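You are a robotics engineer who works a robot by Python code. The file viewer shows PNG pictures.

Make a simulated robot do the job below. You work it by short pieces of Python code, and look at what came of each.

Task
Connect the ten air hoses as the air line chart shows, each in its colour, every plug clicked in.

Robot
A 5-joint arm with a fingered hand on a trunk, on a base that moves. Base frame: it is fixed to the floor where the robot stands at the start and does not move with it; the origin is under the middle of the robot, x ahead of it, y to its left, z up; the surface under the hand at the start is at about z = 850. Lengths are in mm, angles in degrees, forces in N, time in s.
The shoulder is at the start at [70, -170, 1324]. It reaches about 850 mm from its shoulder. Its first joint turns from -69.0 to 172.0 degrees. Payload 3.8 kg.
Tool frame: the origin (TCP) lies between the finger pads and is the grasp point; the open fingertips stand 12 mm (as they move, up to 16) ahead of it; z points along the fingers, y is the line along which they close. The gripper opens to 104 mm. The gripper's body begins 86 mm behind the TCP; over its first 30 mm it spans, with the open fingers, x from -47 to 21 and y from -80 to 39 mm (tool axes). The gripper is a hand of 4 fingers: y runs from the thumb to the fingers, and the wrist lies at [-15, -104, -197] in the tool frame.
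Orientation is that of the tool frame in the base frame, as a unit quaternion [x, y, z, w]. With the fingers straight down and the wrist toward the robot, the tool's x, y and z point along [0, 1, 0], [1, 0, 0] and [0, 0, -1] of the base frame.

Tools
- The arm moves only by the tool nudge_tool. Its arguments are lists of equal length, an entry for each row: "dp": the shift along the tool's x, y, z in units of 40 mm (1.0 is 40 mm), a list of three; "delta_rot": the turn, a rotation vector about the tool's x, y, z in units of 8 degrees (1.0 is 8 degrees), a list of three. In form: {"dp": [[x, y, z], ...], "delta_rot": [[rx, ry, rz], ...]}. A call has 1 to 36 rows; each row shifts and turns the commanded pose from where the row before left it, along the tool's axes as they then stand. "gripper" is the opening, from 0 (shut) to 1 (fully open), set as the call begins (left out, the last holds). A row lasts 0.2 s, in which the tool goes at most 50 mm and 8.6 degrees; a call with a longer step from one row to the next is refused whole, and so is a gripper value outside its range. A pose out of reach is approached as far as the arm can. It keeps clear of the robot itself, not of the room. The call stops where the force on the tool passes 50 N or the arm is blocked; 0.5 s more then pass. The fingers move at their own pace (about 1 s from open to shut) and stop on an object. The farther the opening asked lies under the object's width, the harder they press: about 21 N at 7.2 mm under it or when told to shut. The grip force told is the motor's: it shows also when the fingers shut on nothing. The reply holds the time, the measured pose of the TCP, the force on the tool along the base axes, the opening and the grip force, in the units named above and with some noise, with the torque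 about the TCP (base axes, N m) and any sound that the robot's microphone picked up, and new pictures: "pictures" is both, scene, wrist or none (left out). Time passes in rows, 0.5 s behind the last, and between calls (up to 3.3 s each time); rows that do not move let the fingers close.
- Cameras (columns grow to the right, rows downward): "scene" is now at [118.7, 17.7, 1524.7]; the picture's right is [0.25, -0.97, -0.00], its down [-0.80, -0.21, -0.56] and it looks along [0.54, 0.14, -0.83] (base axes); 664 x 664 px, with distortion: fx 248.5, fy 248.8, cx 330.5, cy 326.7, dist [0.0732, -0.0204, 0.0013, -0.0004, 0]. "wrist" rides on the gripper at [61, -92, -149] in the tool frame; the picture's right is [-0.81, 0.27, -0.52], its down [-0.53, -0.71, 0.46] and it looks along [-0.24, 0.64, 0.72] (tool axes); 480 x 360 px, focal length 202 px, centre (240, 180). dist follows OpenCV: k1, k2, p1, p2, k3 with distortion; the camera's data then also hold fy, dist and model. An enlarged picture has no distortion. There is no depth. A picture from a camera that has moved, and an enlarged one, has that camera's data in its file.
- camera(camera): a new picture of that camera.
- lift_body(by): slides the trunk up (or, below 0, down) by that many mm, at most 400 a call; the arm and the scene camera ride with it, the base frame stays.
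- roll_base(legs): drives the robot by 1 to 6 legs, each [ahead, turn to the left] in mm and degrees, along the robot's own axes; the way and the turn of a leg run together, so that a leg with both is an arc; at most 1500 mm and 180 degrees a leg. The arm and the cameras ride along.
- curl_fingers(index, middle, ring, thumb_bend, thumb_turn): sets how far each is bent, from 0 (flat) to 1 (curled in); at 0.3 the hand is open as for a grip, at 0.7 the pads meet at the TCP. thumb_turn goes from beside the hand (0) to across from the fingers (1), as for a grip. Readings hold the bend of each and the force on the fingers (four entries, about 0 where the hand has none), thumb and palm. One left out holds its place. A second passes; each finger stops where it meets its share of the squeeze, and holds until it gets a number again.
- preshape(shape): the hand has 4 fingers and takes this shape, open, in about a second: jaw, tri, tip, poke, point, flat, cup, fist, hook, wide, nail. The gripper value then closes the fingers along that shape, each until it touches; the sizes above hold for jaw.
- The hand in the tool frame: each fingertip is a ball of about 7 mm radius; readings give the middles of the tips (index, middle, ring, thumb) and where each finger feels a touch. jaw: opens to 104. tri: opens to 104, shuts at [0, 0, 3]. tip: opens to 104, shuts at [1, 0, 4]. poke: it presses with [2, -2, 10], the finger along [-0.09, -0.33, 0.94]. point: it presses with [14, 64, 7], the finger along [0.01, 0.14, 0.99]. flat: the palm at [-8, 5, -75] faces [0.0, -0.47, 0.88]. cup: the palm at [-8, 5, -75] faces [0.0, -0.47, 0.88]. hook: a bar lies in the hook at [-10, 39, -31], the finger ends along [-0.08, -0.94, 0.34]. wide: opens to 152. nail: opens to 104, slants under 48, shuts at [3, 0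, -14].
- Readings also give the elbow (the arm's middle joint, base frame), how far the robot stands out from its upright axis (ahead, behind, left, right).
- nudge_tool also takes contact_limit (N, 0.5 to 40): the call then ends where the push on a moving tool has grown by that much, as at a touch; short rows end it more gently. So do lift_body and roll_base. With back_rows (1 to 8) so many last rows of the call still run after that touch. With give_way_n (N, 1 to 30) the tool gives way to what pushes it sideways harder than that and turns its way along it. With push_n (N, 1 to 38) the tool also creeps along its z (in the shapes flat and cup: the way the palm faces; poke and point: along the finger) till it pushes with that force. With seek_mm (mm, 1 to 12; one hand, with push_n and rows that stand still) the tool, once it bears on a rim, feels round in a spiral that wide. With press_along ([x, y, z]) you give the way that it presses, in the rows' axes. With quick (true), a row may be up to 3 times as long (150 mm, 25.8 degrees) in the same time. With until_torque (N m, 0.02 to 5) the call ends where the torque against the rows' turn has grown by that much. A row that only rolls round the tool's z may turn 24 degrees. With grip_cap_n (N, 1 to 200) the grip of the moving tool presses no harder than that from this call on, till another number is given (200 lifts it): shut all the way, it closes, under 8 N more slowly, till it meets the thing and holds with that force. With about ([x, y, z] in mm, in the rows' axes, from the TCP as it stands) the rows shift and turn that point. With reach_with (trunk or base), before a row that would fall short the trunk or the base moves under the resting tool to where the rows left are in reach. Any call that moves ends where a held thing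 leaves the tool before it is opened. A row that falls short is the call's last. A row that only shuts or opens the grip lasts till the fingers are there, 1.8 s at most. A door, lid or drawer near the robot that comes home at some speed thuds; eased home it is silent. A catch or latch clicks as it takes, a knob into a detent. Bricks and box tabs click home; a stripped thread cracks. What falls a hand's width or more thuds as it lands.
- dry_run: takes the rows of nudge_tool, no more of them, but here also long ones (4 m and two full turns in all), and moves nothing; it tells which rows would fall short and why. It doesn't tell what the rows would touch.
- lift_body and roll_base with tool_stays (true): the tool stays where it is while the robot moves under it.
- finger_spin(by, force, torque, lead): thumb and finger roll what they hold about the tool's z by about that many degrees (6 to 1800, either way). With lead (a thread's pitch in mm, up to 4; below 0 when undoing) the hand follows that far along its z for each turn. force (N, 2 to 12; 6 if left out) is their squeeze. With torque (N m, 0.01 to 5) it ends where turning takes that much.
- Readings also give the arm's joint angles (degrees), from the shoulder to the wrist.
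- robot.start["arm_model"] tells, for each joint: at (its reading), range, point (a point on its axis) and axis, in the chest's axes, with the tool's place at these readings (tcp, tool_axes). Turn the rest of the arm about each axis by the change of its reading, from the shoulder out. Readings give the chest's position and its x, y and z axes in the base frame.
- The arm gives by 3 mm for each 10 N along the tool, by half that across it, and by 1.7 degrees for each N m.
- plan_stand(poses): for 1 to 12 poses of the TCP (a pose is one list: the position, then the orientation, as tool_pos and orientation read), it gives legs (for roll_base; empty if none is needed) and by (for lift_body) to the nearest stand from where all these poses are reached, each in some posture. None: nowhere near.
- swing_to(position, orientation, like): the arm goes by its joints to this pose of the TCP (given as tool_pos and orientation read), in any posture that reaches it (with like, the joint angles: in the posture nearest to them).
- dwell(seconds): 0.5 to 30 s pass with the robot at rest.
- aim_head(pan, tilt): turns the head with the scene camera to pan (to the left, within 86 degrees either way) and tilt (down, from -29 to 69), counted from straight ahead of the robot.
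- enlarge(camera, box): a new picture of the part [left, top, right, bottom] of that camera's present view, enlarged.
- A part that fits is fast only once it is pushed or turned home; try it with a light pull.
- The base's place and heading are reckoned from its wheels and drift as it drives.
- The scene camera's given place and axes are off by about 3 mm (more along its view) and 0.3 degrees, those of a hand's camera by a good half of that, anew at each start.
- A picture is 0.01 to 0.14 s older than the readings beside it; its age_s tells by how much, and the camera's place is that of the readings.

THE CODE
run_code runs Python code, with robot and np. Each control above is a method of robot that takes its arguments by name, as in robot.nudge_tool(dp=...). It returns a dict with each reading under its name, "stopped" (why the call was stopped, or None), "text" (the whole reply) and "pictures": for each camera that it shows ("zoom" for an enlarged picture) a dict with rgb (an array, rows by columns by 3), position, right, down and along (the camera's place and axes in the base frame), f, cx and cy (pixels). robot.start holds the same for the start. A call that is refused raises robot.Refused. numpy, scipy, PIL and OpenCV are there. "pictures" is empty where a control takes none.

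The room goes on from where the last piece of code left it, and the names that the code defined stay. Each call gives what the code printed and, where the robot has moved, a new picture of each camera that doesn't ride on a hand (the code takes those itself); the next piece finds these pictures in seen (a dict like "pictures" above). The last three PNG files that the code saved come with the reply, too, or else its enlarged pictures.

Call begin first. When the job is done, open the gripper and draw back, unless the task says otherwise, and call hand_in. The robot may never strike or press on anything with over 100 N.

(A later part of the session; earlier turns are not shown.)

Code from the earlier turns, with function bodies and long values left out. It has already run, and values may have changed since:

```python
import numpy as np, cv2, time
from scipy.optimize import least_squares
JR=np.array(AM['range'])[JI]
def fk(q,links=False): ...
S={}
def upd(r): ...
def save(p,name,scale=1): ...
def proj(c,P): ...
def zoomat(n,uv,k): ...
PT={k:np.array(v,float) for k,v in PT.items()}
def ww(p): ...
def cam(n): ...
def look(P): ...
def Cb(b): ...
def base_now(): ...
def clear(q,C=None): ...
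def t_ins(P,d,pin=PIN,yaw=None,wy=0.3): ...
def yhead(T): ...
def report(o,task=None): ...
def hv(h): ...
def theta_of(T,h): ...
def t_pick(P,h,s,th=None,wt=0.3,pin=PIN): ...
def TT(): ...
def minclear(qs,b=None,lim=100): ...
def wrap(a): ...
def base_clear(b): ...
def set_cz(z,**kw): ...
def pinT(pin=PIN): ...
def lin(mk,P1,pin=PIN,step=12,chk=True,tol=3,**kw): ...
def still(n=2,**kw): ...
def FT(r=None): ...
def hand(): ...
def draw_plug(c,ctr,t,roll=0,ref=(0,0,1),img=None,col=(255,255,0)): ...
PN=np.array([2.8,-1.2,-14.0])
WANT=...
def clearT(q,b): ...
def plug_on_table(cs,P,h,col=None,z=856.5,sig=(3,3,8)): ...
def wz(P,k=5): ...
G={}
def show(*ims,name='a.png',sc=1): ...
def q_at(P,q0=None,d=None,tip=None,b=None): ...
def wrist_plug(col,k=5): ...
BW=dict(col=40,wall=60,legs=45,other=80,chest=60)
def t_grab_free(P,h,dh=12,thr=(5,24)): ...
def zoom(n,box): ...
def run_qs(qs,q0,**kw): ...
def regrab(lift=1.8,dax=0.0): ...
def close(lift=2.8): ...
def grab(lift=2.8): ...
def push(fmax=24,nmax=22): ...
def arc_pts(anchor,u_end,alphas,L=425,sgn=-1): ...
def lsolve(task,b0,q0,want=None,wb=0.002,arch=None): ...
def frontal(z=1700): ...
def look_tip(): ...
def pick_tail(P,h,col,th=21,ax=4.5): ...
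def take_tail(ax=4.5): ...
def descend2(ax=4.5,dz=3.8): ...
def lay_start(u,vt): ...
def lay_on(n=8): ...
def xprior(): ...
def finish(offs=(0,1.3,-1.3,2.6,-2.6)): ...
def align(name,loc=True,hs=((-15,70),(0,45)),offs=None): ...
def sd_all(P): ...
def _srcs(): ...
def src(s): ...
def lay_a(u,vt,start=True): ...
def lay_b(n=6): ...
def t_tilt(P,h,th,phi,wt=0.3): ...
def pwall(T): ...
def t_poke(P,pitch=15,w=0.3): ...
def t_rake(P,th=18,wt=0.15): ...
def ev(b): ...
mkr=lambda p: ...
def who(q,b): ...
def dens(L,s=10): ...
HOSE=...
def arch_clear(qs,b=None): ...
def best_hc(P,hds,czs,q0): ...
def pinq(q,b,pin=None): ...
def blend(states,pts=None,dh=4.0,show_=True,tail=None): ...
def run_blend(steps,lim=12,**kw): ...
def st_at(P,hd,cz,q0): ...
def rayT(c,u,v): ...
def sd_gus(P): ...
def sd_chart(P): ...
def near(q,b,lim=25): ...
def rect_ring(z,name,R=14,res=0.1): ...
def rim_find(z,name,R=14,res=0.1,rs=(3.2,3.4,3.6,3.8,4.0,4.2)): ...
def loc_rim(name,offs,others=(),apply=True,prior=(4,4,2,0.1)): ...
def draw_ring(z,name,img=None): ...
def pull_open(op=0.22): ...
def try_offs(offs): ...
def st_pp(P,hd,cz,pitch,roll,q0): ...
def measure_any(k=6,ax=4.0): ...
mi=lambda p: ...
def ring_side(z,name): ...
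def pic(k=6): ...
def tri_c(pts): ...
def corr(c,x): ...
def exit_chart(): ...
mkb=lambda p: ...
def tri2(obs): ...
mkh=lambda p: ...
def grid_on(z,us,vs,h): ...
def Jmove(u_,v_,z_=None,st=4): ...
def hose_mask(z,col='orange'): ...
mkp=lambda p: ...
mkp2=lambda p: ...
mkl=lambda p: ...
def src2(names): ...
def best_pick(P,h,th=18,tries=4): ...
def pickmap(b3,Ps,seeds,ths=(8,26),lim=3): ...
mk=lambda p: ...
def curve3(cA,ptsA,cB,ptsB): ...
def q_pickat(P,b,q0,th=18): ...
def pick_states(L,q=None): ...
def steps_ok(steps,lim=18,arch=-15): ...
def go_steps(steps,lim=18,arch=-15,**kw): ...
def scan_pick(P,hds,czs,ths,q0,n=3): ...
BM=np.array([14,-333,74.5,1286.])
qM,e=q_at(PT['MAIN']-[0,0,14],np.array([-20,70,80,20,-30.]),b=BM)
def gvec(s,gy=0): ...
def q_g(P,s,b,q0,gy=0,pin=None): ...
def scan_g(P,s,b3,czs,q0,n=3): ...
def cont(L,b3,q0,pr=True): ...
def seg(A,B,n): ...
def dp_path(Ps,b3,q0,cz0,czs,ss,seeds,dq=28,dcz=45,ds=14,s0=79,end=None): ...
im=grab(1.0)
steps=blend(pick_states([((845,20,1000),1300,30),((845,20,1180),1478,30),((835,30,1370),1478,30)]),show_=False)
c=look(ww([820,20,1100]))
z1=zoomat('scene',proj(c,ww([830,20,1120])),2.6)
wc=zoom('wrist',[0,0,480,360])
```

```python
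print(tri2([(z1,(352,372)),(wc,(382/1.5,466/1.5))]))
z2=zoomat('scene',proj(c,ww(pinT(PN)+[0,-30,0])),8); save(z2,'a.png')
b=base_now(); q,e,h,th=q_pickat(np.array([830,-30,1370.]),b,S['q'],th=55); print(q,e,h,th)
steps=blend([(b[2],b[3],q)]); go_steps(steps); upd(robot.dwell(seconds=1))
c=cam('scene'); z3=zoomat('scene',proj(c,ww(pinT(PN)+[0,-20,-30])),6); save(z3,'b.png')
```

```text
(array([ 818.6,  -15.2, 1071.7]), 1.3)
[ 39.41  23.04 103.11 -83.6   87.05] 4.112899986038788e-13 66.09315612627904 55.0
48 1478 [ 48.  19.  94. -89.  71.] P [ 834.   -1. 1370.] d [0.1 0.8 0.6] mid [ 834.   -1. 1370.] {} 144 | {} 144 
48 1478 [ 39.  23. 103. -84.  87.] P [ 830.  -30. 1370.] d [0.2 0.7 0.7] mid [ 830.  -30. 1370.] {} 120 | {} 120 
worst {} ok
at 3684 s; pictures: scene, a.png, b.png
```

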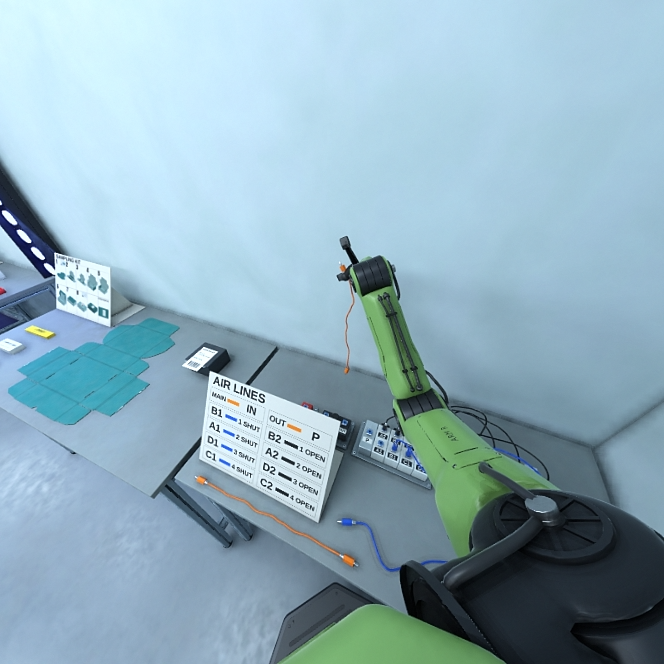

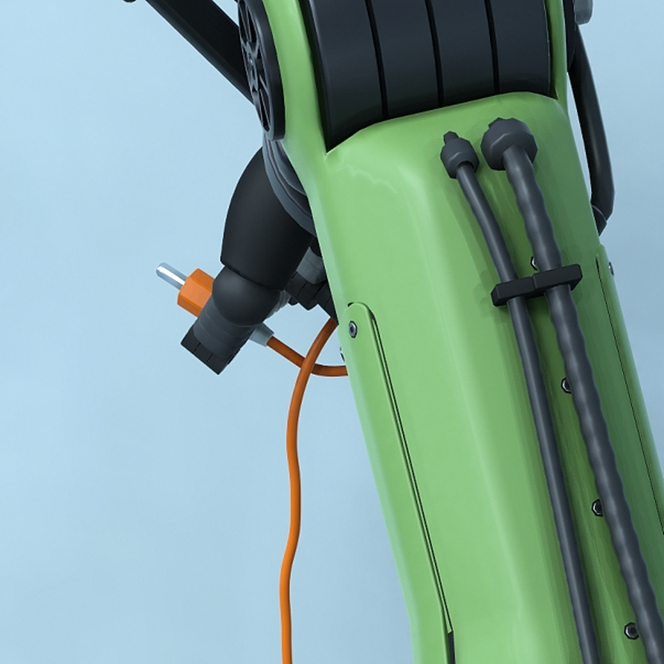

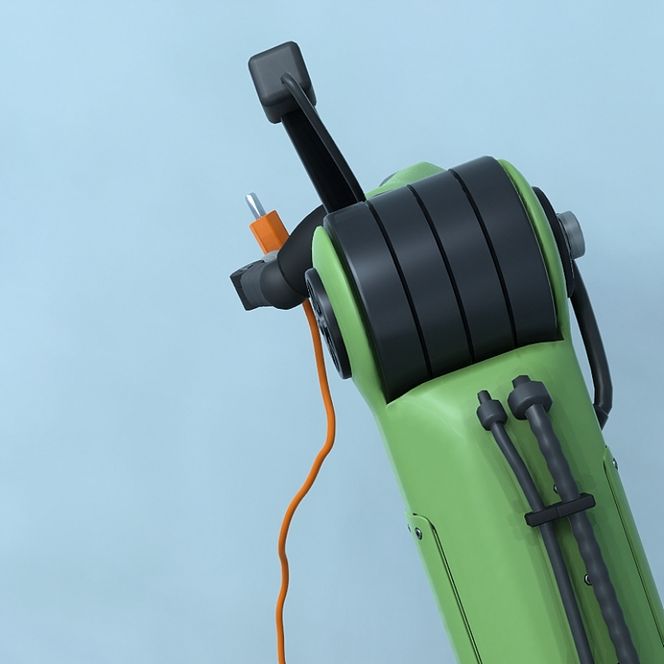

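```python
L=[((855,70,1365),1478,40),((858,60,1310),1478,35),((862,0,1240),1478,30),((862,-70,1165),1478,28),((860,-135,1095),1478,26,52),((835,-165,1040),1478,26,57),((795,-160,985),1478,26,62),((772,-140,915),1460,25,62)]
sts=pick_states(L); steps=blend(sts); steps_ok(steps)
bb=base_now(); bb[2:]=62,1430
for th in (18,25,30):
    q,e,h,t=q_pickat(np.array([770,-140,858.5]),bb,sts[-1][2],th=th); print(q.round(0),e,h,minclear([q],bb,lim=50),arch_clear([q],bb))
```

```text
48 1478 [ 48.  18.  90. -82.  75.] P [ 843.   20. 1368.] d [0.1 0.8 0.6] mid [ 843.   20. 1368.] {} 148 | {} 148 
48 1478 [ 58.  13.  72. -80.  63.] P [ 855.   70. 1365.] d [0.  0.9 0.5] mid [ 855.   70. 1365.] {'hand-wall': 40} 196 | {'hand-wall': 40} 195 
48 1478 [ 54.  14.  70. -77.  60.] P [ 858.   60. 1310.] d [0.  0.9 0.4] mid [ 858.   60. 1310.] {'hand-wall': 36} 179 | {'hand-wall': 36} 179 
48 1478 [ 49.  16.  74. -77.  61.] P [ 860.   30. 1275.] d [0.1 0.9 0.4] mid [ 860.   30. 1275.] {'hand-wall': 35} 155 | {'hand-wall': 35} 155 
48 1478 [ 44.  18.  76. -77.  62.] P [ 862.    0. 1240.] d [0.1 0.9 0.4] mid [ 862.    0. 1240.] {'hand-wall': 33} 138 | {'hand-wall': 33} 138 
48 1478 [ 38.  21.  79. -76.  66.] P [ 862.  -35. 1202.] d [0.1 0.9 0.4] mid [ 862.  -35. 1202.] {'hand-wall': 33} 123 | {'hand-wall': 34} 123 
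48 1478 [ 32.  24.  81. -74.  70.] P [ 862.  -70. 1165.] d [0.2 0.9 0.3] mid [ 862.  -70. 1165.] {'hand-wall': 34} 111 | {'hand-wall': 35} 111 
50 1478 [ 25.  28.  82. -72.  78.] P [ 861. -102. 1130.] d [0.3 0.9 0.3] mid [ 868. -128. 1130.] {'hand-wall': 32} 86 | {'hand-wall': 38} 92 
52 1478 [ 19.  32.  82. -71.  86.] P [ 860. -135. 1095.] d [0.3 0.9 0.3] mid [ 865. -161. 1095.] {'hand-wall': 36} 60 | {'hand-wall': 41} 73 
54 1478 [ 12.  36.  84. -69.  94.] P [ 848. -150. 1067.] d [0.4 0.9 0.3] mid [ 854. -181. 1067.] {'hand-wall': 41} 25 | {} 55 
57 1478 [  5.  39.  85. -67. 102.] P [ 835. -165. 1040.] d [0.4 0.9 0.3] mid [ 840. -196. 1040.] {} 1 | {} 29 
60 1478 [ -2.  40.  86. -62. 105.] P [ 815. -162. 1012.] d [0.3 0.9 0.3] mid [ 821. -193. 1012.] {} -7 | {} 12 
62 1478 [ -8.  41.  85. -55. 108.] P [ 795. -160.  985.] d [0.3 0.9 0.3] mid [ 801. -189.  985.] {} -19 | {} 4 
62 1469 [ -7.  38.  81. -48. 101.] P [ 784. -150.  950.] d [0.2 0.9 0.3] mid [ 784. -150.  959.] {} -2 | {} -4 
62 1460 [ -6.  35.  76. -41.  94.] P [ 772. -140.  915.] d [0.1 1.  0.3] mid [ 772. -140.  924.] {'hand-blocks': 38} -1 | {'hand-blocks': 34} -6 
worst {'hand-wall': 32, 'arch': -19, 'hand-blocks': 34} BAD
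[ -2.  32.  70. -41.  84.] 2.6061543150264616e-13 83.24094016134842 {'hand-table': 0, 'arm-blocks': 38, 'hand-blocks': 4} -11.874089483612579
[ -4.  33.  69. -34.  90.] 2.558574434987515e-13 82.73244616848922 {'hand-table': 0, 'arm-blocks': 26, 'hand-blocks': -6} -27.133210565543862
[ -6.  33.  68. -27.  93.] 4.689041994696129e-13 83.28580378228071 {'hand-table': 0, 'arm-blocks': 18, 'hand-blocks': -15} -36.967566347834705
at 3684 s; pictures: none, as the robot has not moved
```

```python
def hrange(P,b3,czs,ths,q0,lim_arch=-8):
    out=[]
    for cz in czs:
        for th in ths:
            bb=np.r_[b3,cz]; q,e,h,t=q_pickat(np.array([P[0],P[1],858.5]),bb,q0,th=th)
            if e>0.3 or q[2]<20 or q[1]<-8 or q[4]>112: continue
            c=clear(q,bb); a=arch_clear([q],bb)
            if min(c['arm-chart'],c['arm-blocks'],c['hand-chart'])<28 or c['hand-blocks']<4 or a<lim_arch: continue
            out.append((round(h),cz,th,round(a),round(c['arm-chart']),round(q[2])))
    return sorted(out)
for P in ((770,-135),(775,-115),(785,-100),(790,-125)):
    o=hrange(P,BM[:3],range(1300,1481,15),(12,18,24,28),[17,40,24,-20,101]); print(P,'MAIN stand',o[:2],o[-3:])
    for hd in (62,70,78):
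        o=hrange(P,np.r_[base_now()[:2],hd],range(1300,1481,30),(12,18,24),[0,35,70,-45,90]); print('    here',hd,o[:3], base_clear(np.r_[base_now()[:2],hd,1400])['col'].round())
```

```text
(770, -135) MAIN stand [(63, 1420, 24, 11, 38, 34), (67, 1435, 24, 9, 38, 22)] [(63, 1420, 24, 11, 38, 34), (67, 1435, 24, 9, 38, 22)]
    here 62 [(85, 1420, 12, -2, 80, 72), (88, 1450, 12, 0, 82, 63), (92, 1480, 12, -4, 79, 52)] 87.0
    here 70 [(62, 1390, 12, 5, 55, 79), (68, 1390, 18, -5, 69, 82), (74, 1420, 12, 13, 67, 74)] 77.0
    here 78 [(84, 1480, 12, 6, 70, 57)] 70.0
(775, -115) MAIN stand [(61, 1390, 28, 29, 37, 44), (65, 1405, 28, 25, 38, 37)] [(61, 1390, 28, 29, 37, 44), (65, 1405, 28, 25, 38, 37), (68, 1420, 28, 19, 37, 27)]
    here 62 [(83, 1390, 12, -7, 71, 76), (84, 1420, 18, -1, 81, 69), (87, 1420, 12, 8, 71, 68)] 87.0
    here 70 [(68, 1390, 12, 8, 52, 77), (71, 1390, 18, -1, 66, 79), (77, 1420, 12, 19, 60, 71)] 77.0
    here 78 [(67, 1450, 12, 42, 39, 63), (81, 1450, 18, 12, 72, 64), (84, 1480, 12, 23, 56, 54)] 70.0
(785, -100) MAIN stand [(60, 1375, 28, 44, 29, 42), (63, 1390, 28, 37, 28, 35)] [(60, 1375, 28, 44, 29, 42), (63, 1390, 28, 37, 28, 35)]
    here 62 [(81, 1390, 18, -6, 74, 73), (82, 1420, 24, -1, 83, 65), (84, 1390, 12, 2, 66, 72)] 87.0
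    here 70 [(70, 1390, 12, 10, 51, 74), (72, 1390, 18, 4, 62, 75), (75, 1390, 24, -6, 80, 76)] 77.0
    here 78 [(69, 1450, 12, 53, 36, 59), (78, 1450, 18, 27, 60, 61), (83, 1480, 12, 37, 46, 49)] 70.0
(790, -125) MAIN stand [(57, 1390, 24, 22, 28, 35), (59, 1390, 28, 19, 42, 37)] [(57, 1390, 24, 22, 28, 35), (59, 1390, 28, 19, 42, 37), (63, 1405, 28, 14, 40, 29)]
    here 62 [(79, 1390, 12, -7, 78, 73), (81, 1420, 18, -2, 88, 66), (83, 1420, 12, 7, 79, 66)] 87.0
    here 70 [(61, 1390, 12, 10, 57, 73), (65, 1390, 18, 1, 71, 76), (72, 1420, 12, 20, 65, 68)] 77.0
    here 78 [(78, 1480, 12, 23, 59, 50), (84, 1480, 18, -6, 80, 50)] 70.0
at 3684 s; pictures: none, as the robot has not moved
```

```python
L=[((855,70,1365),1478,40),((858,60,1310),1478,35),((862,0,1240),1478,30,52),((862,-70,1165),1478,26,56),((860,-130,1095),1478,20,60),((835,-155,1040),1478,18,64),((800,-150,985),1478,16,68),((776,-130,915),1440,14,70)]
sts=pick_states(L); steps=blend(sts,dh=3); steps_ok(steps)
```

```text
48 1478 [ 48.  18.  90. -82.  75.] P [ 843.   20. 1368.] d [0.1 0.8 0.6] mid [ 843.   20. 1368.] {} 148 | {} 148 
48 1478 [ 58.  13.  72. -80.  63.] P [ 855.   70. 1365.] d [0.  0.9 0.5] mid [ 855.   70. 1365.] {'hand-wall': 40} 196 | {'hand-wall': 40} 195 
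48 1478 [ 54.  14.  70. -77.  60.] P [ 858.   60. 1310.] d [0.  0.9 0.4] mid [ 858.   60. 1310.] {'hand-wall': 36} 179 | {'hand-wall': 36} 179 
50 1478 [ 48.  19.  76. -79.  64.] P [ 860.   30. 1275.] d [0.1 0.9 0.4] mid [ 871.    4. 1275.] {'hand-wall': 25} 145 | {'hand-wall': 35} 151 
52 1478 [ 42.  23.  79. -80.  68.] P [ 862.   -0. 1240.] d [0.1 0.9 0.4] mid [ 872.  -26. 1240.] {'hand-wall': 25} 125 | {'hand-wall': 34} 130 
54 1478 [ 34.  28.  83. -81.  76.] P [ 862.  -35. 1202.] d [0.2 0.9 0.3] mid [ 871.  -61. 1202.] {'hand-wall': 28} 112 | {'hand-wall': 36} 113 
56 1478 [ 27.  33.  84. -81.  84.] P [ 862.  -70. 1165.] d [0.3 0.9 0.3] mid [ 870.  -96. 1165.] {'hand-wall': 31} 105 | {'hand-wall': 38} 107 
58 1478 [ 22.  37.  84. -82.  91.] P [ 861. -100. 1130.] d [0.4 0.9 0.2] mid [ 868. -126. 1130.] {'hand-wall': 36} 94 | {'hand-wall': 42} 98 
60 1478 [ 17.  39.  81. -84.  98.] P [ 860. -130. 1095.] d [0.5 0.8 0.2] mid [ 866. -156. 1095.] {'hand-wall': 41} 63 | {} 85 
62 1478 [ 12.  40.  81. -85. 106.] P [ 848. -142. 1067.] d [0.6 0.8 0.2] mid [ 853. -168. 1067.] {} 39 | {} 63 
64 1478 [  9.  41.  79. -86. 113.] P [ 835. -155. 1040.] d [0.7 0.7 0.2] mid [ 840. -180. 1040.] {} 23 | {} 44 
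66 1478 [  4.  41.  79. -84. 116.] P [ 818. -152. 1012.] d [0.7 0.7 0.1] mid [ 822. -177. 1012.] {} 15 | {} 22 
68 1478 [  1.  40.  78. -82. 118.] P [ 800. -150.  985.] d [0.6 0.7 0.1] mid [ 805. -174.  985.] {} -10 | {} 14 
69 1459 [ -2.  40.  79. -76. 114.] P [ 788. -140.  950.] d [0.5 0.8 0.1] mid [ 791. -152.  969.] {} 8 | {} 14 
70 1440 [ -5.  39.  79. -70. 109.] P [ 776. -130.  915.] d [0.4 0.9 0.1] mid [ 779. -141.  934.] {'arm-chart': 45} 13 | {'arm-chart': 39} 24 
worst {'hand-wall': 25, 'arch': -10, 'arm-chart': 39} ok
at 3684 s; pictures: none, as the robot has not moved
```

```python
run_blend(steps[:2]); upd(robot.dwell(seconds=2)); run_blend(steps[2:]); hand(); print(pinT(PN),yhead(TT())+90)
c=look(ww([800,-80,880])); z1=zoomat('scene',proj(c,ww([810,-70,880])),4.5); save(z1,'a.png'); save(cam('wrist'),'b.png',1.5)
```

```text
w 4.5 ff 10.0 fF [10.6, 0.1, 0.1, 0.0, 10.1, 0.0] tips [4.8, 8.9, -12.3] [4.0, -12.8, -15.4]
[ 776.61 -129.78  914.36] 60.438402891601704
at 3719 s; pictures: scene, a.png, b.png
```

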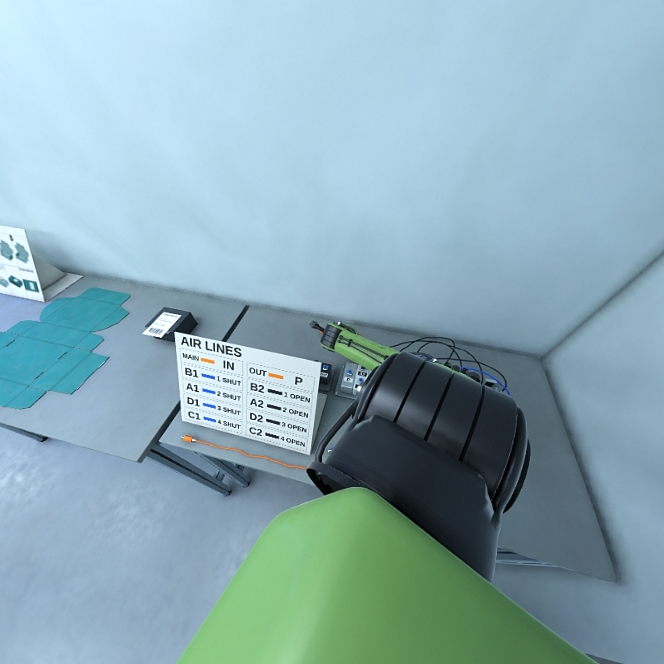

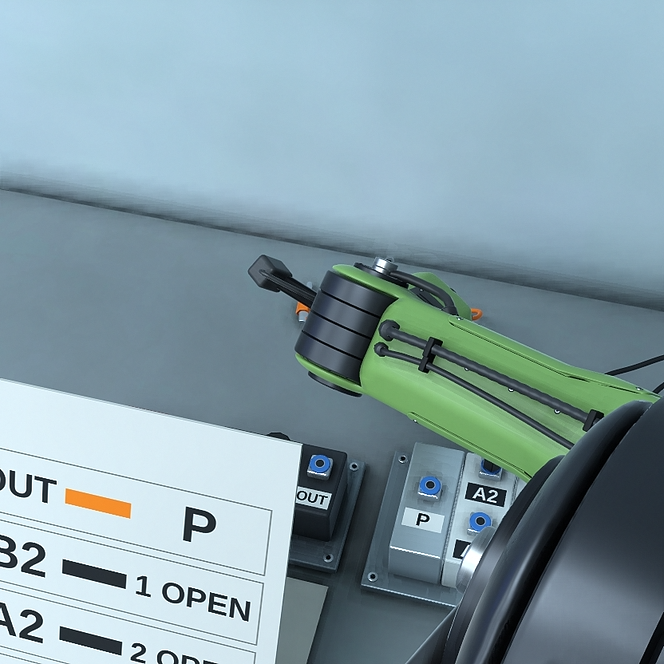

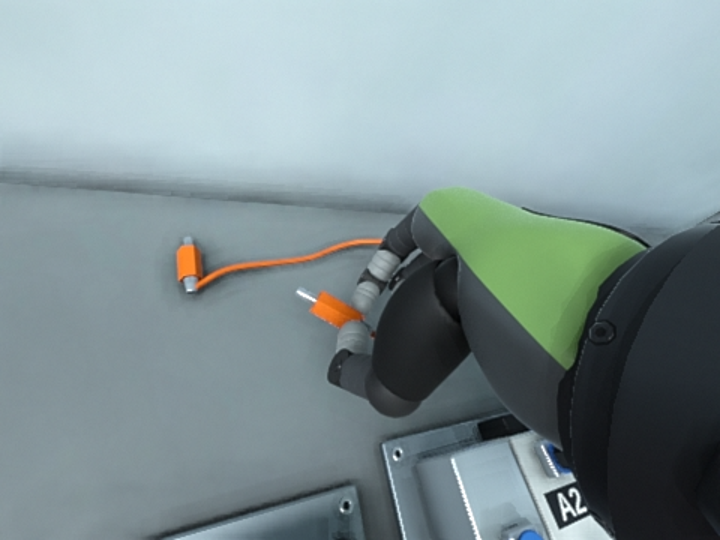

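```python
steps=blend(pick_states([((773,-128,880),1405,14)]),show_=False); go_steps(steps)
h_=wrap(yhead(TT())+90); print(h_); G.update(h=h_,th=14); mk=lambda p:t_pick(p,h_,1,14,wt=0.03,pin=PN); G['mk']=mk
P0=pinT(PN); lin(mk,[P0[0],P0[1],868],pin=PN,step=4,tol=6,contact_limit=2.5,chk=False)
lin(mk,[P0[0],P0[1],855],pin=PN,step=1.5,contact_limit=1.5,chk=False,tol=6); print(pinT(PN),FT(),yhead(TT())+90)
still(5,gripper=0.25); hand(); w1=cam('wrist')
set_cz(S['C'][2,3]+55,contact_limit=3); still(2); w2=cam('wrist'); show(w1,w2,sc=1.4)
```

```text
worst {'hand-table': 21, 'hand-blocks': 33, 'arm-chart': 38, 'arch': 19} ok
61.98983998733746
[ 774.39 -127.17  862.56] [-0.03  0.45  2.  ] 62.225392842337826
w 26.1 ff 0.1 fF [0.0, 0.1, 0.1, 0.0, 0.0, 0.0] tips [2.6, 19.8, -13.9] [3.6, -21.2, -15.5]
at 3731 s; pictures: scene, a.png
```

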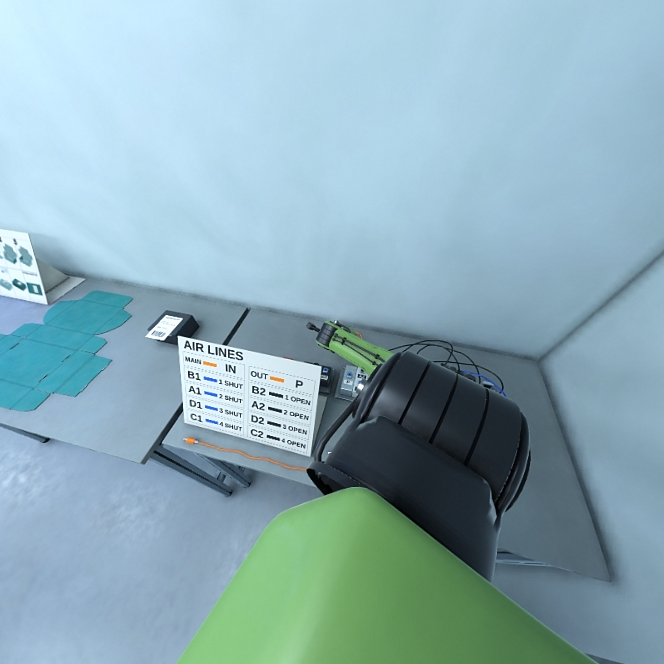

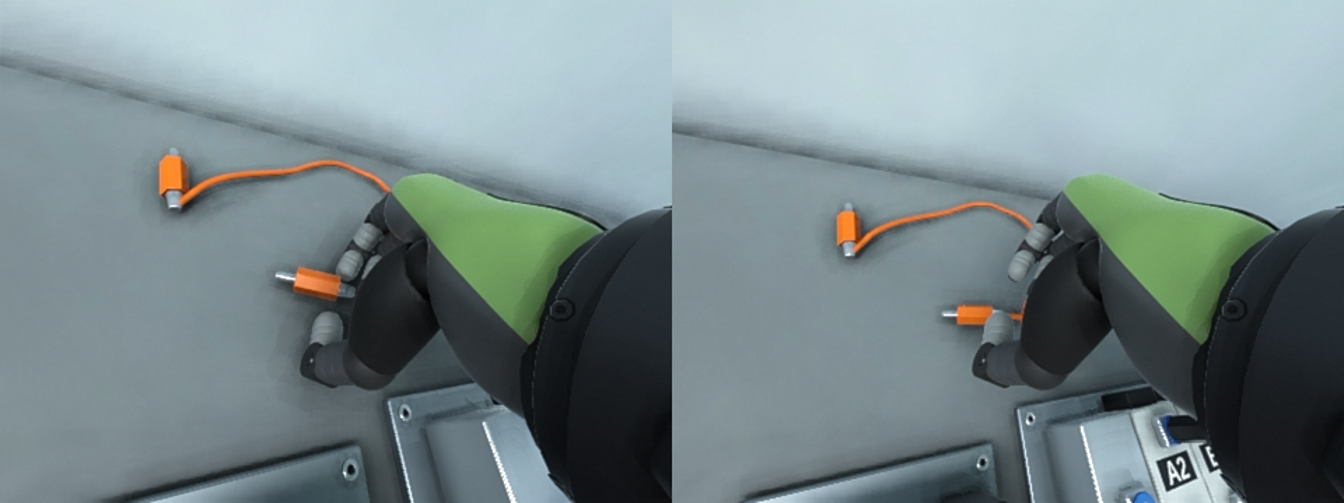

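```python
G.update(P=np.array([785,-115,856.5]),h=78)
try: im=wrist_plug('orange')
except RuntimeError as e: print(e)
steps=blend(pick_states([((790,-125,1000),1478,16),((800,-150,1080),1478,16)]),show_=False); go_steps(steps); still(2)
w=zoom('wrist',[0,0,480,360]); c=cam('scene'); z1=zoomat('scene',proj(c,ww([820,-100,860])),5); save(z1,'a.png'); save(w,'b.png',1.5)
```

```text
wrist plug [ 786.99 -127.1   856.5 ] 87.7 0.47 moved [  1.99 -12.1    0.  ]
worst {'arm-chart': 36, 'arch': 32} ok
at 3738 s; pictures: scene, a.png, b.png
```

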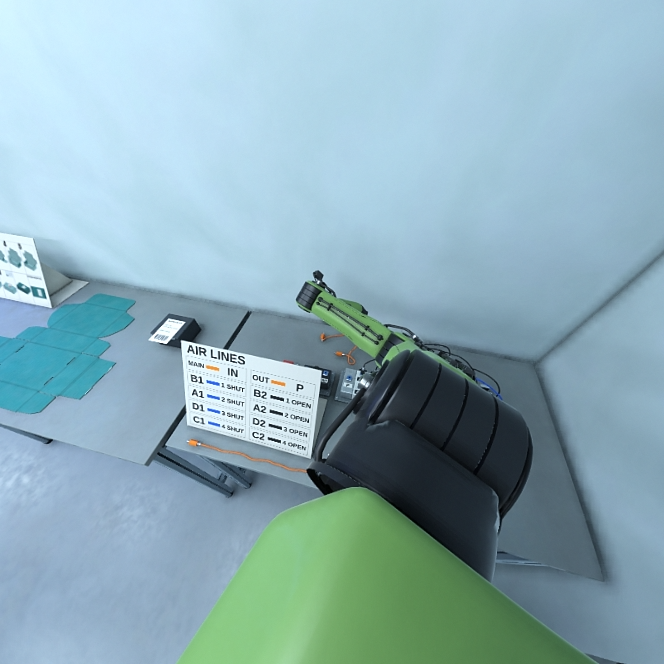

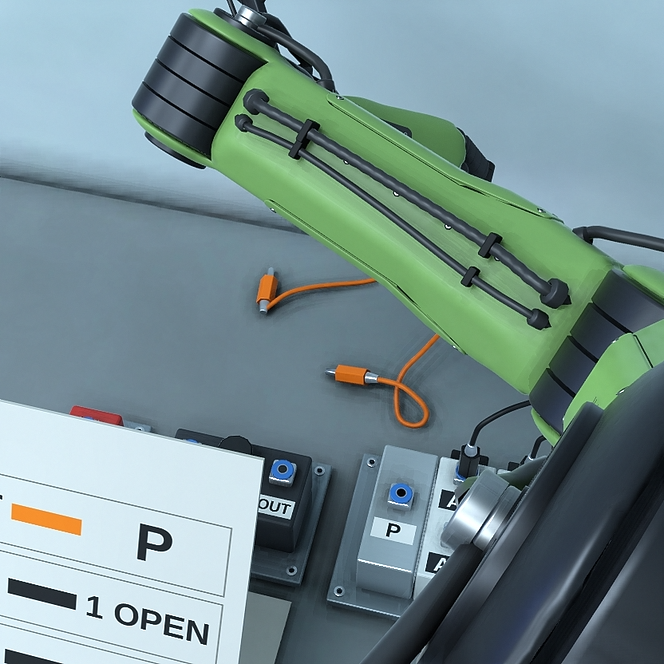

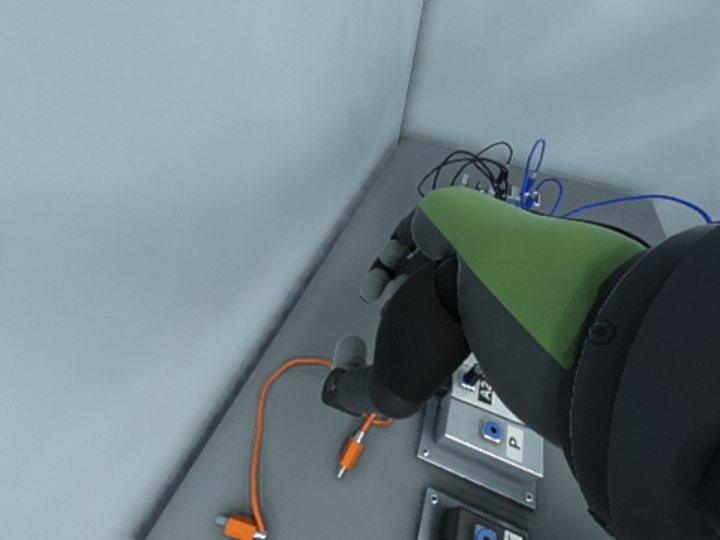

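```python
zz=wz([787,-127,856.5],5); Pp,hp,s_=plug_on_table([zz],np.array([787,-127,856.5]),90,'orange'); print(Pp,hp,s_); show(draw_plug(zz,Pp,hv(hp)))
def joint_base(b0,Pp,hp,dh=6):
    tM=t_ins(PT['MAIN']-[0,0,14],G['d'],pin=G['tip']); tP=t_grab_free(Pp,hp,dh=dh,thr=(8,27))
    W1=dict(WANT); W1.update({'arm-chart':27,'hand-chart':16,'hand-blocks':9,'arm-blocks':30}); W2=dict(WANT); W2.update({'arm-chart':30,'arm-blocks':30})
    def one(t,b,q,W,ar):
        c,T=clearT(q,b); return np.r_[t(T)*3,[max(0,W[k]-c[k])*.6 for k in W],np.maximum(0,np.array([-25,-8,21,-108,-163])-q),np.maximum(0,q-[150,100,130,108,110]),.3*max(0,ar-arch_clear([q],b))]
    def f(x):
        bc=base_clear(np.r_[x[:3],x[3]]); return np.r_[one(tM,np.r_[x[:3],x[3]],x[4:9],W1,-5),one(tP,np.r_[x[:3],x[9]],x[10:15],W2,-5),[max(0,BW[k]-bc[k])*.5 for k in BW]]
    x0=np.r_[b0,1286,qM,1420,10,38,40,-30,98]
    s=least_squares(f,x0,bounds=(np.r_[-200,-540,-100,1130,JR[:,0],1130,JR[:,0]],np.r_[330,200,120,1480,JR[:,1],1480,JR[:,1]]),x_scale=np.r_[8,8,1,8,np.ones(5),8,np.ones(5)],max_nfev=150); x=s.x
    print('cost %.1f'%s.cost); report((0,x[:4],x[4:9]),tM); report((0,np.r_[x[:3],x[9]],x[10:]),tP); print('   arch',arch_clear([x[4:9]],x[:4]),arch_clear([x[10:]],np.r_[x[:3],x[9]]),'theta',theta_of(Cb(np.r_[x[:3],x[9]])@fk(x[10:]),hp)); return x
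for b0 in ([14,-333,74.5],[70,-360,80],[110,-330,75],[60,-300,70]): x=joint_base(b0,Pp,hp)
```

```text
[ 785.38 -127.26  856.5 ] 79.03188629405376 0.6039170472911748
cost 2.4
cost 0.0 b [  81. -372.   73. 1290.] q [ -4.  38.  87.   3. -42.] yh 126 err 0.4 {'arm-blocks': 30, 'hand-blocks': 13, 'arm-chart': 40, 'hand-chart': 13} {}
cost 0.0 b [  81. -372.   73. 1451.] q [ 14.  35.  35. -27.  89.] yh -11 err 0.0 {'hand-table': 0, 'arm-blocks': 38} {}
   arch 20.50851086762286 -3.524668586114082 theta 19.999915998982612
cost 2.4
cost 0.0 b [  84. -375.   74. 1303.] q [ -3.  37.  85.   5. -43.] yh 126 err 0.4 {'arm-blocks': 30, 'hand-blocks': 13, 'arm-chart': 39, 'hand-chart': 13} {}
cost 0.0 b [  84. -375.   74. 1449.] q [ 12.  35.  38. -28.  90.] yh -11 err 0.0 {'hand-table': 0, 'arm-blocks': 38} {}
   arch 19.96610579487877 -3.523458128426185 theta 19.99994916607216
cost 2.4
cost 0.0 b [  91. -364.   73. 1302.] q [ -5.  36.  87.   4. -44.] yh 126 err 0.4 {'arm-blocks': 30, 'hand-blocks': 13, 'arm-chart': 39, 'hand-chart': 13} {}
cost 0.0 b [  91. -364.   73. 1447.] q [  9.  36.  43. -31.  91.] yh -11 err 0.0 {'hand-table': 0, 'arm-blocks': 38} {}
   arch 19.317493062777757 -3.5250636740387833 theta 20.000122116049443
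cost 2.4
cost 0.0 b [  91. -327.   70. 1307.] q [ -8.  37.  90.   6. -44.] yh 126 err 0.4 {'arm-blocks': 30, 'hand-blocks': 13, 'arm-chart': 38, 'hand-chart': 13} {}
cost 0.0 b [  91. -327.   70. 1460.] q [  8.  35.  42. -27.  90.] yh -11 err 0.0 {'hand-table': 0, 'arm-blocks': 38} {}
   arch 20.49667231032727 -3.5251682636749635 theta 19.99999489031231
at 3738 s; pictures: a.png
```

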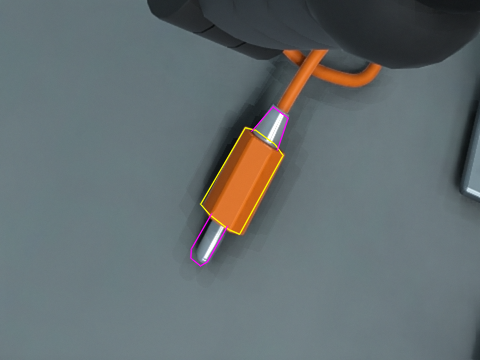

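```python
b=base_now(); print(b,base_clear(b))
def scan_ins(name,b3,czs,q0,dzs=(-14,10,45,90)):
    for cz in czs:
        bb=np.r_[b3,cz]; s='cz %d:'%cz; q=np.array(q0,float)
        for dz in dzs:
            q,e=q_at(PT[name]+[0,0,dz],q,b=bb); c=clear(q,bb)
            s+=' | %d e%.0f yh%.0f ac%.0f hc%.0f ab%.0f hb%.0f ar%.0f'%(dz,e,yhead(Cb(bb)@fk(q)),c['arm-chart'],c['hand-chart'],c['arm-blocks'],c['hand-blocks'],arch_clear([q],bb))
            if dz==dzs[0]: s+=' '+str(q.round(0))
        print(s)
for hd in (70,66):
    print('MAIN hd',hd); scan_ins('MAIN',np.r_[b[:2],hd],(1230,1260,1290,1320),[-8,37,90,6,-44])
print('IN'); scan_ins('IN',np.r_[b[:2],70],(1400,1440,1478),[-8,37,90,6,-44])
print('IN 63'); scan_ins('IN',np.r_[b[:2],63],(1400,1440,1478),[-8,37,90,6,-44])
```

```text
[ 129.46 -304.78   70.03 1479.09] {'col': np.float64(76.77810842995109), 'wall': np.float64(243.21820826317685), 'legs': np.float64(265.09015502276554), 'other': np.float64(294.46276016167474), 'chest': np.float64(266.54175520698817)}
MAIN hd 70
cz 1230: | -14 e0 yh146 ac77 hc37 ab4 hb-4 ar-51 [-19.  58. 101.  17. -27.] | 10 e0 yh152 ac108 hc49 ab18 hb-2 ar-34 | 45 e0 yh160 ac113 hc61 ab47 hb26 ar-28 | 90 e0 yh169 ac122 hc59 ab93 hb75 ar-30
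cz 1260: | -14 e0 yh139 ac68 hc27 ab15 hb-7 ar-42 [-18.  50. 100.  11. -34.] | 10 e0 yh144 ac87 hc43 ab25 hb-3 ar-51 | 45 e0 yh153 ac96 hc59 ab49 hb24 ar-26 | 90 e0 yh164 ac108 hc54 ab91 hb71 ar-23
cz 1290: | -14 e0 yh134 ac65 hc17 ab16 hb-6 ar-24 [-16.  43.  98.  10. -40.] | 10 e0 yh138 ac67 hc40 ab35 hb-5 ar-45 | 45 e0 yh145 ac73 hc53 ab57 hb23 ar-21 | 90 e0 yh157 ac90 hc49 ab89 hb67 ar-6
cz 1320: | -14 e0 yh131 ac55 hc13 ab20 hb2 ar-8 [-15.  37.  93.  11. -45.] | 10 e0 yh133 ac53 hc34 ab40 hb-3 ar-30 | 45 e0 yh139 ac52 hc49 ab63 hb26 ar-28 | 90 e0 yh149 ac64 hc43 ab91 hb64 ar10
MAIN hd 66
cz 1230: | -14 e0 yh125 ac39 hc12 ab30 hb13 ar24 [-12.  40. 111. -10. -42.] | 10 e0 yh126 ac30 hc24 ab42 hb15 ar5 | 45 e0 yh129 ac23 hc38 ab48 hb30 ar-27 | 90 e1 yh125 ac-16 hc2 ab52 hb80 ar-43
cz 1260: | -14 e0 yh124 ac35 hc12 ab33 hb13 ar32 [-11.  35. 106.  -7. -46.] | 10 e0 yh125 ac26 hc20 ab51 hb19 ar16 | 45 e0 yh127 ac14 hc31 ab60 hb35 ar-14 | 90 e0 yh133 ac14 hc24 ab84 hb71 ar-43
cz 1290: | -14 e0 yh123 ac31 hc9 ab35 hb13 ar39 [-11.  31. 101.  -3. -50.] | 10 e0 yh124 ac22 hc18 ab53 hb23 ar23 | 45 e0 yh125 ac9 hc28 ab72 hb37 ar-7 | 90 e0 yh128 ac-4 hc10 ab90 hb74 ar-49
cz 1320: | -14 e0 yh122 ac27 hc7 ab38 hb13 ar41 [-10.  27.  96.   2. -53.] | 10 e0 yh123 ac19 hc15 ab55 hb26 ar28 | 45 e0 yh124 ac5 hc25 ab83 hb40 ar3 | 90 e0 yh126 ac-10 hc6 ab100 hb76 ar-29
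IN
cz 1400: | -14 e0 yh134 ac106 hc23 ab-1 hb-17 ar-28 [-21.  36.  77.  34. -47.] | 10 e0 yh138 ac110 hc33 ab6 hb-10 ar-42 | 45 e0 yh145 ac114 hc49 ab33 hb18 ar-22 | 90 e0 yh155 ac123 hc47 ab75 hb28 ar-27
cz 1440: | -14 e0 yh129 ac94 hc18 ab14 hb-3 ar-6 [-16.  30.  68.  37. -52.] | 10 e0 yh132 ac94 hc27 ab18 hb-8 ar-19 | 45 e0 yh137 ac95 hc41 ab37 hb22 ar-20 | 90 e0 yh146 ac101 hc41 ab77 hb40 ar-5
cz 1478: | -14 e0 yh126 ac83 hc15 ab26 hb2 ar12 [-11.  25.  56.  42. -56.] | 10 e0 yh128 ac81 hc23 ab29 hb3 ar4 | 45 e0 yh132 ac81 hc36 ab45 hb25 ar-5 | 90 e0 yh138 ac84 hc38 ab79 hb55 ar10
IN 63
cz 1400: | -14 e0 yh121 ac67 hc13 ab36 hb2 ar24 [-15.  25.  83.  20. -56.] | 10 e0 yh122 ac65 hc21 ab47 hb18 ar8 | 45 e0 yh126 ac64 hc32 ab59 hb32 ar-10 | 90 e0 yh132 ac69 hc35 ab85 hb64 ar-1
cz 1440: | -14 e0 yh118 ac60 hc13 ab41 hb2 ar35 [-11.  21.  72.  26. -60.] | 10 e0 yh120 ac57 hc20 ab56 hb26 ar23 | 45 e0 yh122 ac54 hc31 ab68 hb38 ar12 | 90 e0 yh126 ac56 hc26 ab94 hb73 ar13
cz 1478: | -14 e0 yh116 ac53 hc13 ab45 hb2 ar46 [ -6.  18.  59.  34. -63.] | 10 e0 yh117 ac50 hc20 ab61 hb26 ar37 | 45 e0 yh119 ac47 hc30 ab75 hb43 ar29 | 90 e0 yh123 ac47 hc19 ab101 hb76 ar29
at 3738 s; pictures: none, as the robot has not moved
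```

```python
b=base_now(); bb=b.copy(); bb[2]=67.5; print(minclear([S['q']],bb),arch_clear([S['q']],bb))
upd(robot.roll_base(legs=[[0,float(67.5-b[2])]])); b=base_now(); print(b)
scan_ins('MAIN',b[:3],(1260,1290,1320),[-8,37,90,6,-44],dzs=(-14,10,30,60))
o=hrange((785,-127),b[:3],range(1330,1481,15),(12,18,24),[0,35,70,-45,90]); print(o)
```

```text
{} 42.51300039638357
[ 129.72 -306.96   67.37 1478.89]
cz 1260: | -14 e0 yh128 ac46 hc12 ab25 hb11 ar13 [-13.  39. 105.  -3. -42.] | 10 e0 yh130 ac41 hc30 ab43 hb6 ar-7 | 30 e0 yh132 ac38 hc38 ab47 hb14 ar-32 | 60 e0 yh139 ac45 hc52 ab63 hb41 ar-42
cz 1290: | -14 e0 yh126 ac41 hc12 ab29 hb12 ar21 [-12.  34. 101.   0. -47.] | 10 e0 yh127 ac33 hc25 ab47 hb13 ar2 | 30 e0 yh129 ac28 hc34 ab59 hb19 ar-19 | 60 e0 yh132 ac24 hc36 ab71 hb42 ar-50
cz 1320: | -14 e0 yh124 ac35 hc12 ab32 hb13 ar26 [-11.  30.  95.   4. -51.] | 10 e0 yh125 ac27 hc21 ab50 hb18 ar11 | 30 e0 yh127 ac21 hc29 ab66 hb24 ar-6 | 60 e0 yh129 ac13 hc28 ab81 hb45 ar-31
[(66, 1375, 12, -7, 64, 78), (70, 1390, 12, 0, 67, 76), (72, 1390, 18, -8, 79, 77), (74, 1405, 12, 6, 70, 73), (75, 1405, 18, -3, 82, 74), (78, 1420, 12, 12, 72, 69), (78, 1420, 18, 1, 85, 70), (81, 1435, 12, 16, 74, 65), (81, 1435, 18, 0, 86, 65), (83, 1450, 18, -4, 86, 61), (84, 1450, 12, 12, 74, 60), (85, 1465, 18, -7, 85, 55), (86, 1465, 12, 8, 74, 55), (88, 1480, 12, 5, 73, 49)]
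at 3739 s; pictures: scene
```

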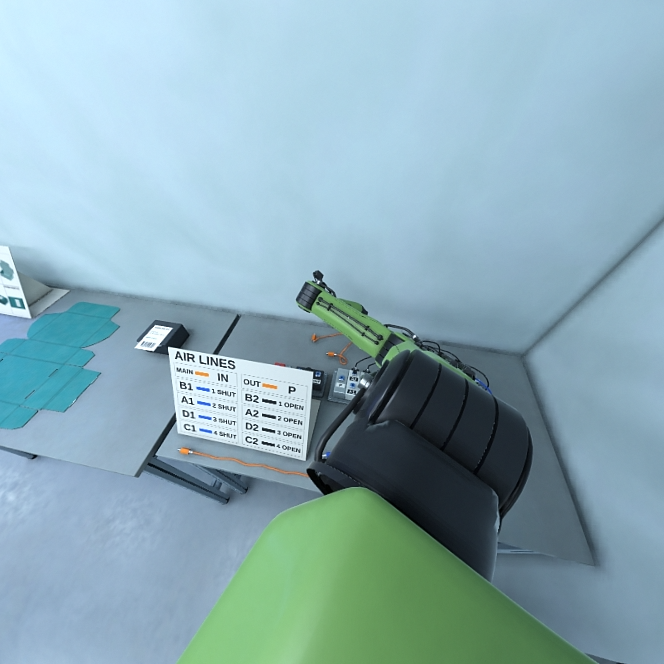

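```python
print(HOSE[::max(1,len(HOSE)//8)].round(0).tolist())
bb=np.r_[b[:3],1290]; q,e=q_at(PT['MAIN']+[0,0,60],np.array([-12,34,101,0,-47.]),b=bb); who(q,bb); print(q)
for b3 in ([91,-327,70.5],[70,-335,72],[60,-350,74],[50,-335,73],[75,-370,74]):
    print(b3); scan_ins('MAIN',np.array(b3,float),(1270,1300),[-8,37,90,6,-44],dzs=(-14,10,40,80))
    o=hrange((785,-127),np.array(b3,float),range(1390,1481,15),(14,20,26),[10,35,45,-30,90]); print('   ',o[-4:])
```

```text
[[641.0, -272.0, 915.0], [639.0, -273.0, 967.0], [623.0, -283.0, 1013.0], [587.0, -313.0, 1045.0], [553.0, -358.0, 1057.0], [553.0, -412.0, 1060.0], [583.0, -453.0, 1049.0], [612.0, -466.0, 1016.0], [641.0, -455.0, 960.0]]
     []
[-14.48  48.61 110.36  -3.91 -33.65]
[91, -327, 70.5]
cz 1270: | -14 e0 yh130 ac54 hc12 ab21 hb4 ar2 [-11.  44.  95.   6. -37.] | 10 e0 yh132 ac50 hc33 ab41 hb-1 ar-22 | 40 e0 yh137 ac49 hc47 ab56 hb21 ar-47 | 80 e0 yh146 ac58 hc47 ab86 hb55 ar0
cz 1300: | -14 e0 yh128 ac45 hc12 ab25 hb11 ar12 [ -9.  39.  90.   7. -42.] | 10 e0 yh129 ac40 hc30 ab44 hb6 ar-7 | 40 e0 yh132 ac35 hc42 ab66 hb22 ar-31 | 80 e0 yh139 ac36 hc43 ab90 hb59 ar-5
    [(79, 1465, 20, -4, 69, 40), (80, 1465, 14, 12, 58, 39), (81, 1480, 20, -7, 63, 30), (83, 1480, 14, 7, 52, 29)]
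[70, -335, 72]
cz 1270: | -14 e0 yh131 ac56 hc13 ab20 hb1 ar1 [-10.  47.  90.  10. -34.] | 10 e0 yh134 ac54 hc35 ab40 hb-4 ar-23 | 40 e0 yh138 ac54 hc48 ab59 hb21 ar-38 | 80 e0 yh147 ac60 hc47 ab85 hb55 ar5
cz 1300: | -14 e0 yh128 ac46 hc12 ab23 hb8 ar14 [ -8.  42.  85.  11. -39.] | 10 e0 yh130 ac44 hc31 ab43 hb4 ar-4 | 40 e0 yh134 ac39 hc44 ab68 hb21 ar-23 | 80 e0 yh140 ac41 hc44 ab93 hb58 ar1
    [(75, 1450, 14, 21, 45, 35), (75, 1450, 20, 5, 59, 37), (77, 1465, 20, 0, 52, 26), (79, 1465, 14, 15, 39, 24)]
[60, -350, 74]
cz 1270: | -14 e0 yh132 ac59 hc15 ab18 hb-2 ar-2 [ -9.  49.  86.  12. -32.] | 10 e0 yh135 ac59 hc37 ab39 hb-5 ar-24 | 40 e0 yh140 ac58 hc48 ab59 hb21 ar-33 | 80 e0 yh147 ac62 hc48 ab84 hb55 ar7
cz 1300: | -14 e0 yh130 ac49 hc12 ab21 hb5 ar12 [ -7.  44.  81.  13. -37.] | 10 e0 yh132 ac47 hc32 ab42 hb1 ar-6 | 40 e0 yh135 ac44 hc45 ab68 hb21 ar-21 | 80 e0 yh142 ac45 hc44 ab92 hb57 ar5
    [(71, 1435, 20, 13, 54, 38), (73, 1435, 26, -5, 70, 39), (74, 1450, 20, 6, 50, 28), (75, 1450, 14, 21, 36, 25)]
[50, -335, 73]
cz 1270: | -14 e0 yh132 ac57 hc14 ab18 hb-2 ar3 [ -9.  50.  85.  14. -32.] | 10 e0 yh135 ac58 hc37 ab39 hb-6 ar-18 | 40 e0 yh140 ac60 hc49 ab61 hb21 ar-27 | 80 e0 yh148 ac63 hc48 ab84 hb55 ar9
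cz 1300: | -14 e0 yh129 ac46 hc12 ab22 hb6 ar19 [ -7.  44.  81.  15. -36.] | 10 e0 yh132 ac45 hc32 ab42 hb1 ar-0 | 40 e0 yh135 ac44 hc46 ab69 hb21 ar-13 | 80 e0 yh142 ac46 hc45 ab91 hb57 ar9
    [(70, 1435, 14, 29, 31, 31), (71, 1435, 26, -1, 62, 36), (73, 1450, 20, 9, 39, 23), (73, 1450, 26, -6, 54, 24)]
[75, -370, 74]
cz 1270: | -14 e0 yh129 ac50 hc12 ab23 hb8 ar9 [ -6.  44.  89.   5. -37.] | 10 e0 yh130 ac43 hc31 ab43 hb5 ar-10 | 40 e0 yh133 ac36 hc42 ab61 hb22 ar-40 | 80 e0 yh138 ac34 hc41 ab87 hb59 ar-15
cz 1300: | -14 e0 yh127 ac43 hc12 ab26 hb11 ar17 [ -4.  39.  84.   8. -41.] | 10 e0 yh128 ac37 hc28 ab45 hb9 ar1 | 40 e0 yh130 ac28 hc39 ab70 hb25 ar-21 | 80 e0 yh134 ac20 hc30 ab92 hb60 ar-16
    [(75, 1435, 14, 21, 54, 39), (75, 1435, 20, 5, 66, 42), (78, 1450, 20, 0, 65, 33), (79, 1450, 14, 14, 52, 31)]
at 3739 s; pictures: none, as the robot has not moved
```

```python
def joint_base2(b0,Pp,hp,dh=5,fixxy=False):
    ts=[t_ins(PT['MAIN']+[0,0,dz],G['d'],pin=G['tip']) for dz in (-14,10,40)]; tP=t_grab_free(Pp,hp,dh=dh,thr=(8,26))
    W1=dict(WANT); W1.update({'arm-chart':25,'hand-chart':11,'hand-blocks':10,'arm-blocks':28}); W2=dict(WANT); W2.update({'arm-chart':32,'arm-blocks':30})
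    def one(t,b,q,W,ar):
        c,T=clearT(q,b); return np.r_[t(T)*3,[max(0,W[k]-c[k])*.6 for k in W],np.maximum(0,np.array([-25,-8,23,-108,-163])-q),np.maximum(0,q-[150,100,130,108,110]),.4*max(0,ar-arch_clear([q],b))]
    def f(x):
        bc=base_clear(np.r_[x[:3],x[3]]); return np.r_[np.concatenate([one(t,x[:4],x[10+5*i:15+5*i],W1,8) for i,t in enumerate(ts)]),one(tP,np.r_[x[:3],x[4]],x[5:10],W2,0),[max(0,BW[k]-bc[k])*.5 for k in BW],(x[:2]-b0[:2])*(5 if fixxy else 0.003)]
    x0=np.r_[b0,1320,1440,10,38,40,-30,98,np.tile([-8,37,85,10,-44],3)]
    s=least_squares(f,x0,bounds=(np.r_[-200,-540,-100,1130,1130,np.tile(JR[:,0],4)],np.r_[330,200,120,1480,1480,np.tile(JR[:,1],4)]),x_scale=np.r_[8,8,1,8,8,np.ones(20)],max_nfev=120); x=s.x
    print('cost %.1f'%s.cost,x[:5].round(1)); scan_ins('MAIN',x[:3],[x[3]],x[10:15],dzs=(-14,10,40,70)); report((0,np.r_[x[:3],x[4]],x[5:10]),tP); return x
x1=joint_base2(b[:3].copy(),Pp,hp,fixxy=True); x2=joint_base2(np.array([70,-335,72.]),Pp,hp)
```

```text
cost 0.0 [ 129.7 -307.    70.6 1397.3 1432.4]
cz 1397: | -14 e0 yh126 ac33 hc12 ab28 hb12 ar28 [-10.  27.  77.  20. -54.] | 10 e0 yh128 ac30 hc26 ab46 hb12 ar17 | 40 e0 yh130 ac26 hc39 ab72 hb26 ar8 | 70 e0 yh133 ac21 hc32 ab99 hb51 ar10
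cost 0.0 b [ 130. -307.   71. 1432.] q [ -8.  39.  67. -41. 100.] yh -12 err 0.0 {'hand-table': 0, 'arm-blocks': 41} {}
cost 0.0 [  81.3 -335.6   72.3 1362.  1467. ]
cz 1361: | -14 e0 yh126 ac32 hc12 ab29 hb12 ar33 [ -5.  33.  75.  17. -47.] | 10 e0 yh127 ac30 hc25 ab47 hb13 ar20 | 40 e0 yh129 ac25 hc38 ab73 hb26 ar8 | 70 e0 yh132 ac19 hc31 ab99 hb51 ar7
cost 0.0 b [  81. -336.   72. 1467.] q [ 12.  35.  33. -23.  90.] yh -12 err 0.0 {'hand-table': 0, 'arm-blocks': 41, 'arm-chart': 60} {}
at 3739 s; pictures: none, as the robot has not moved
```

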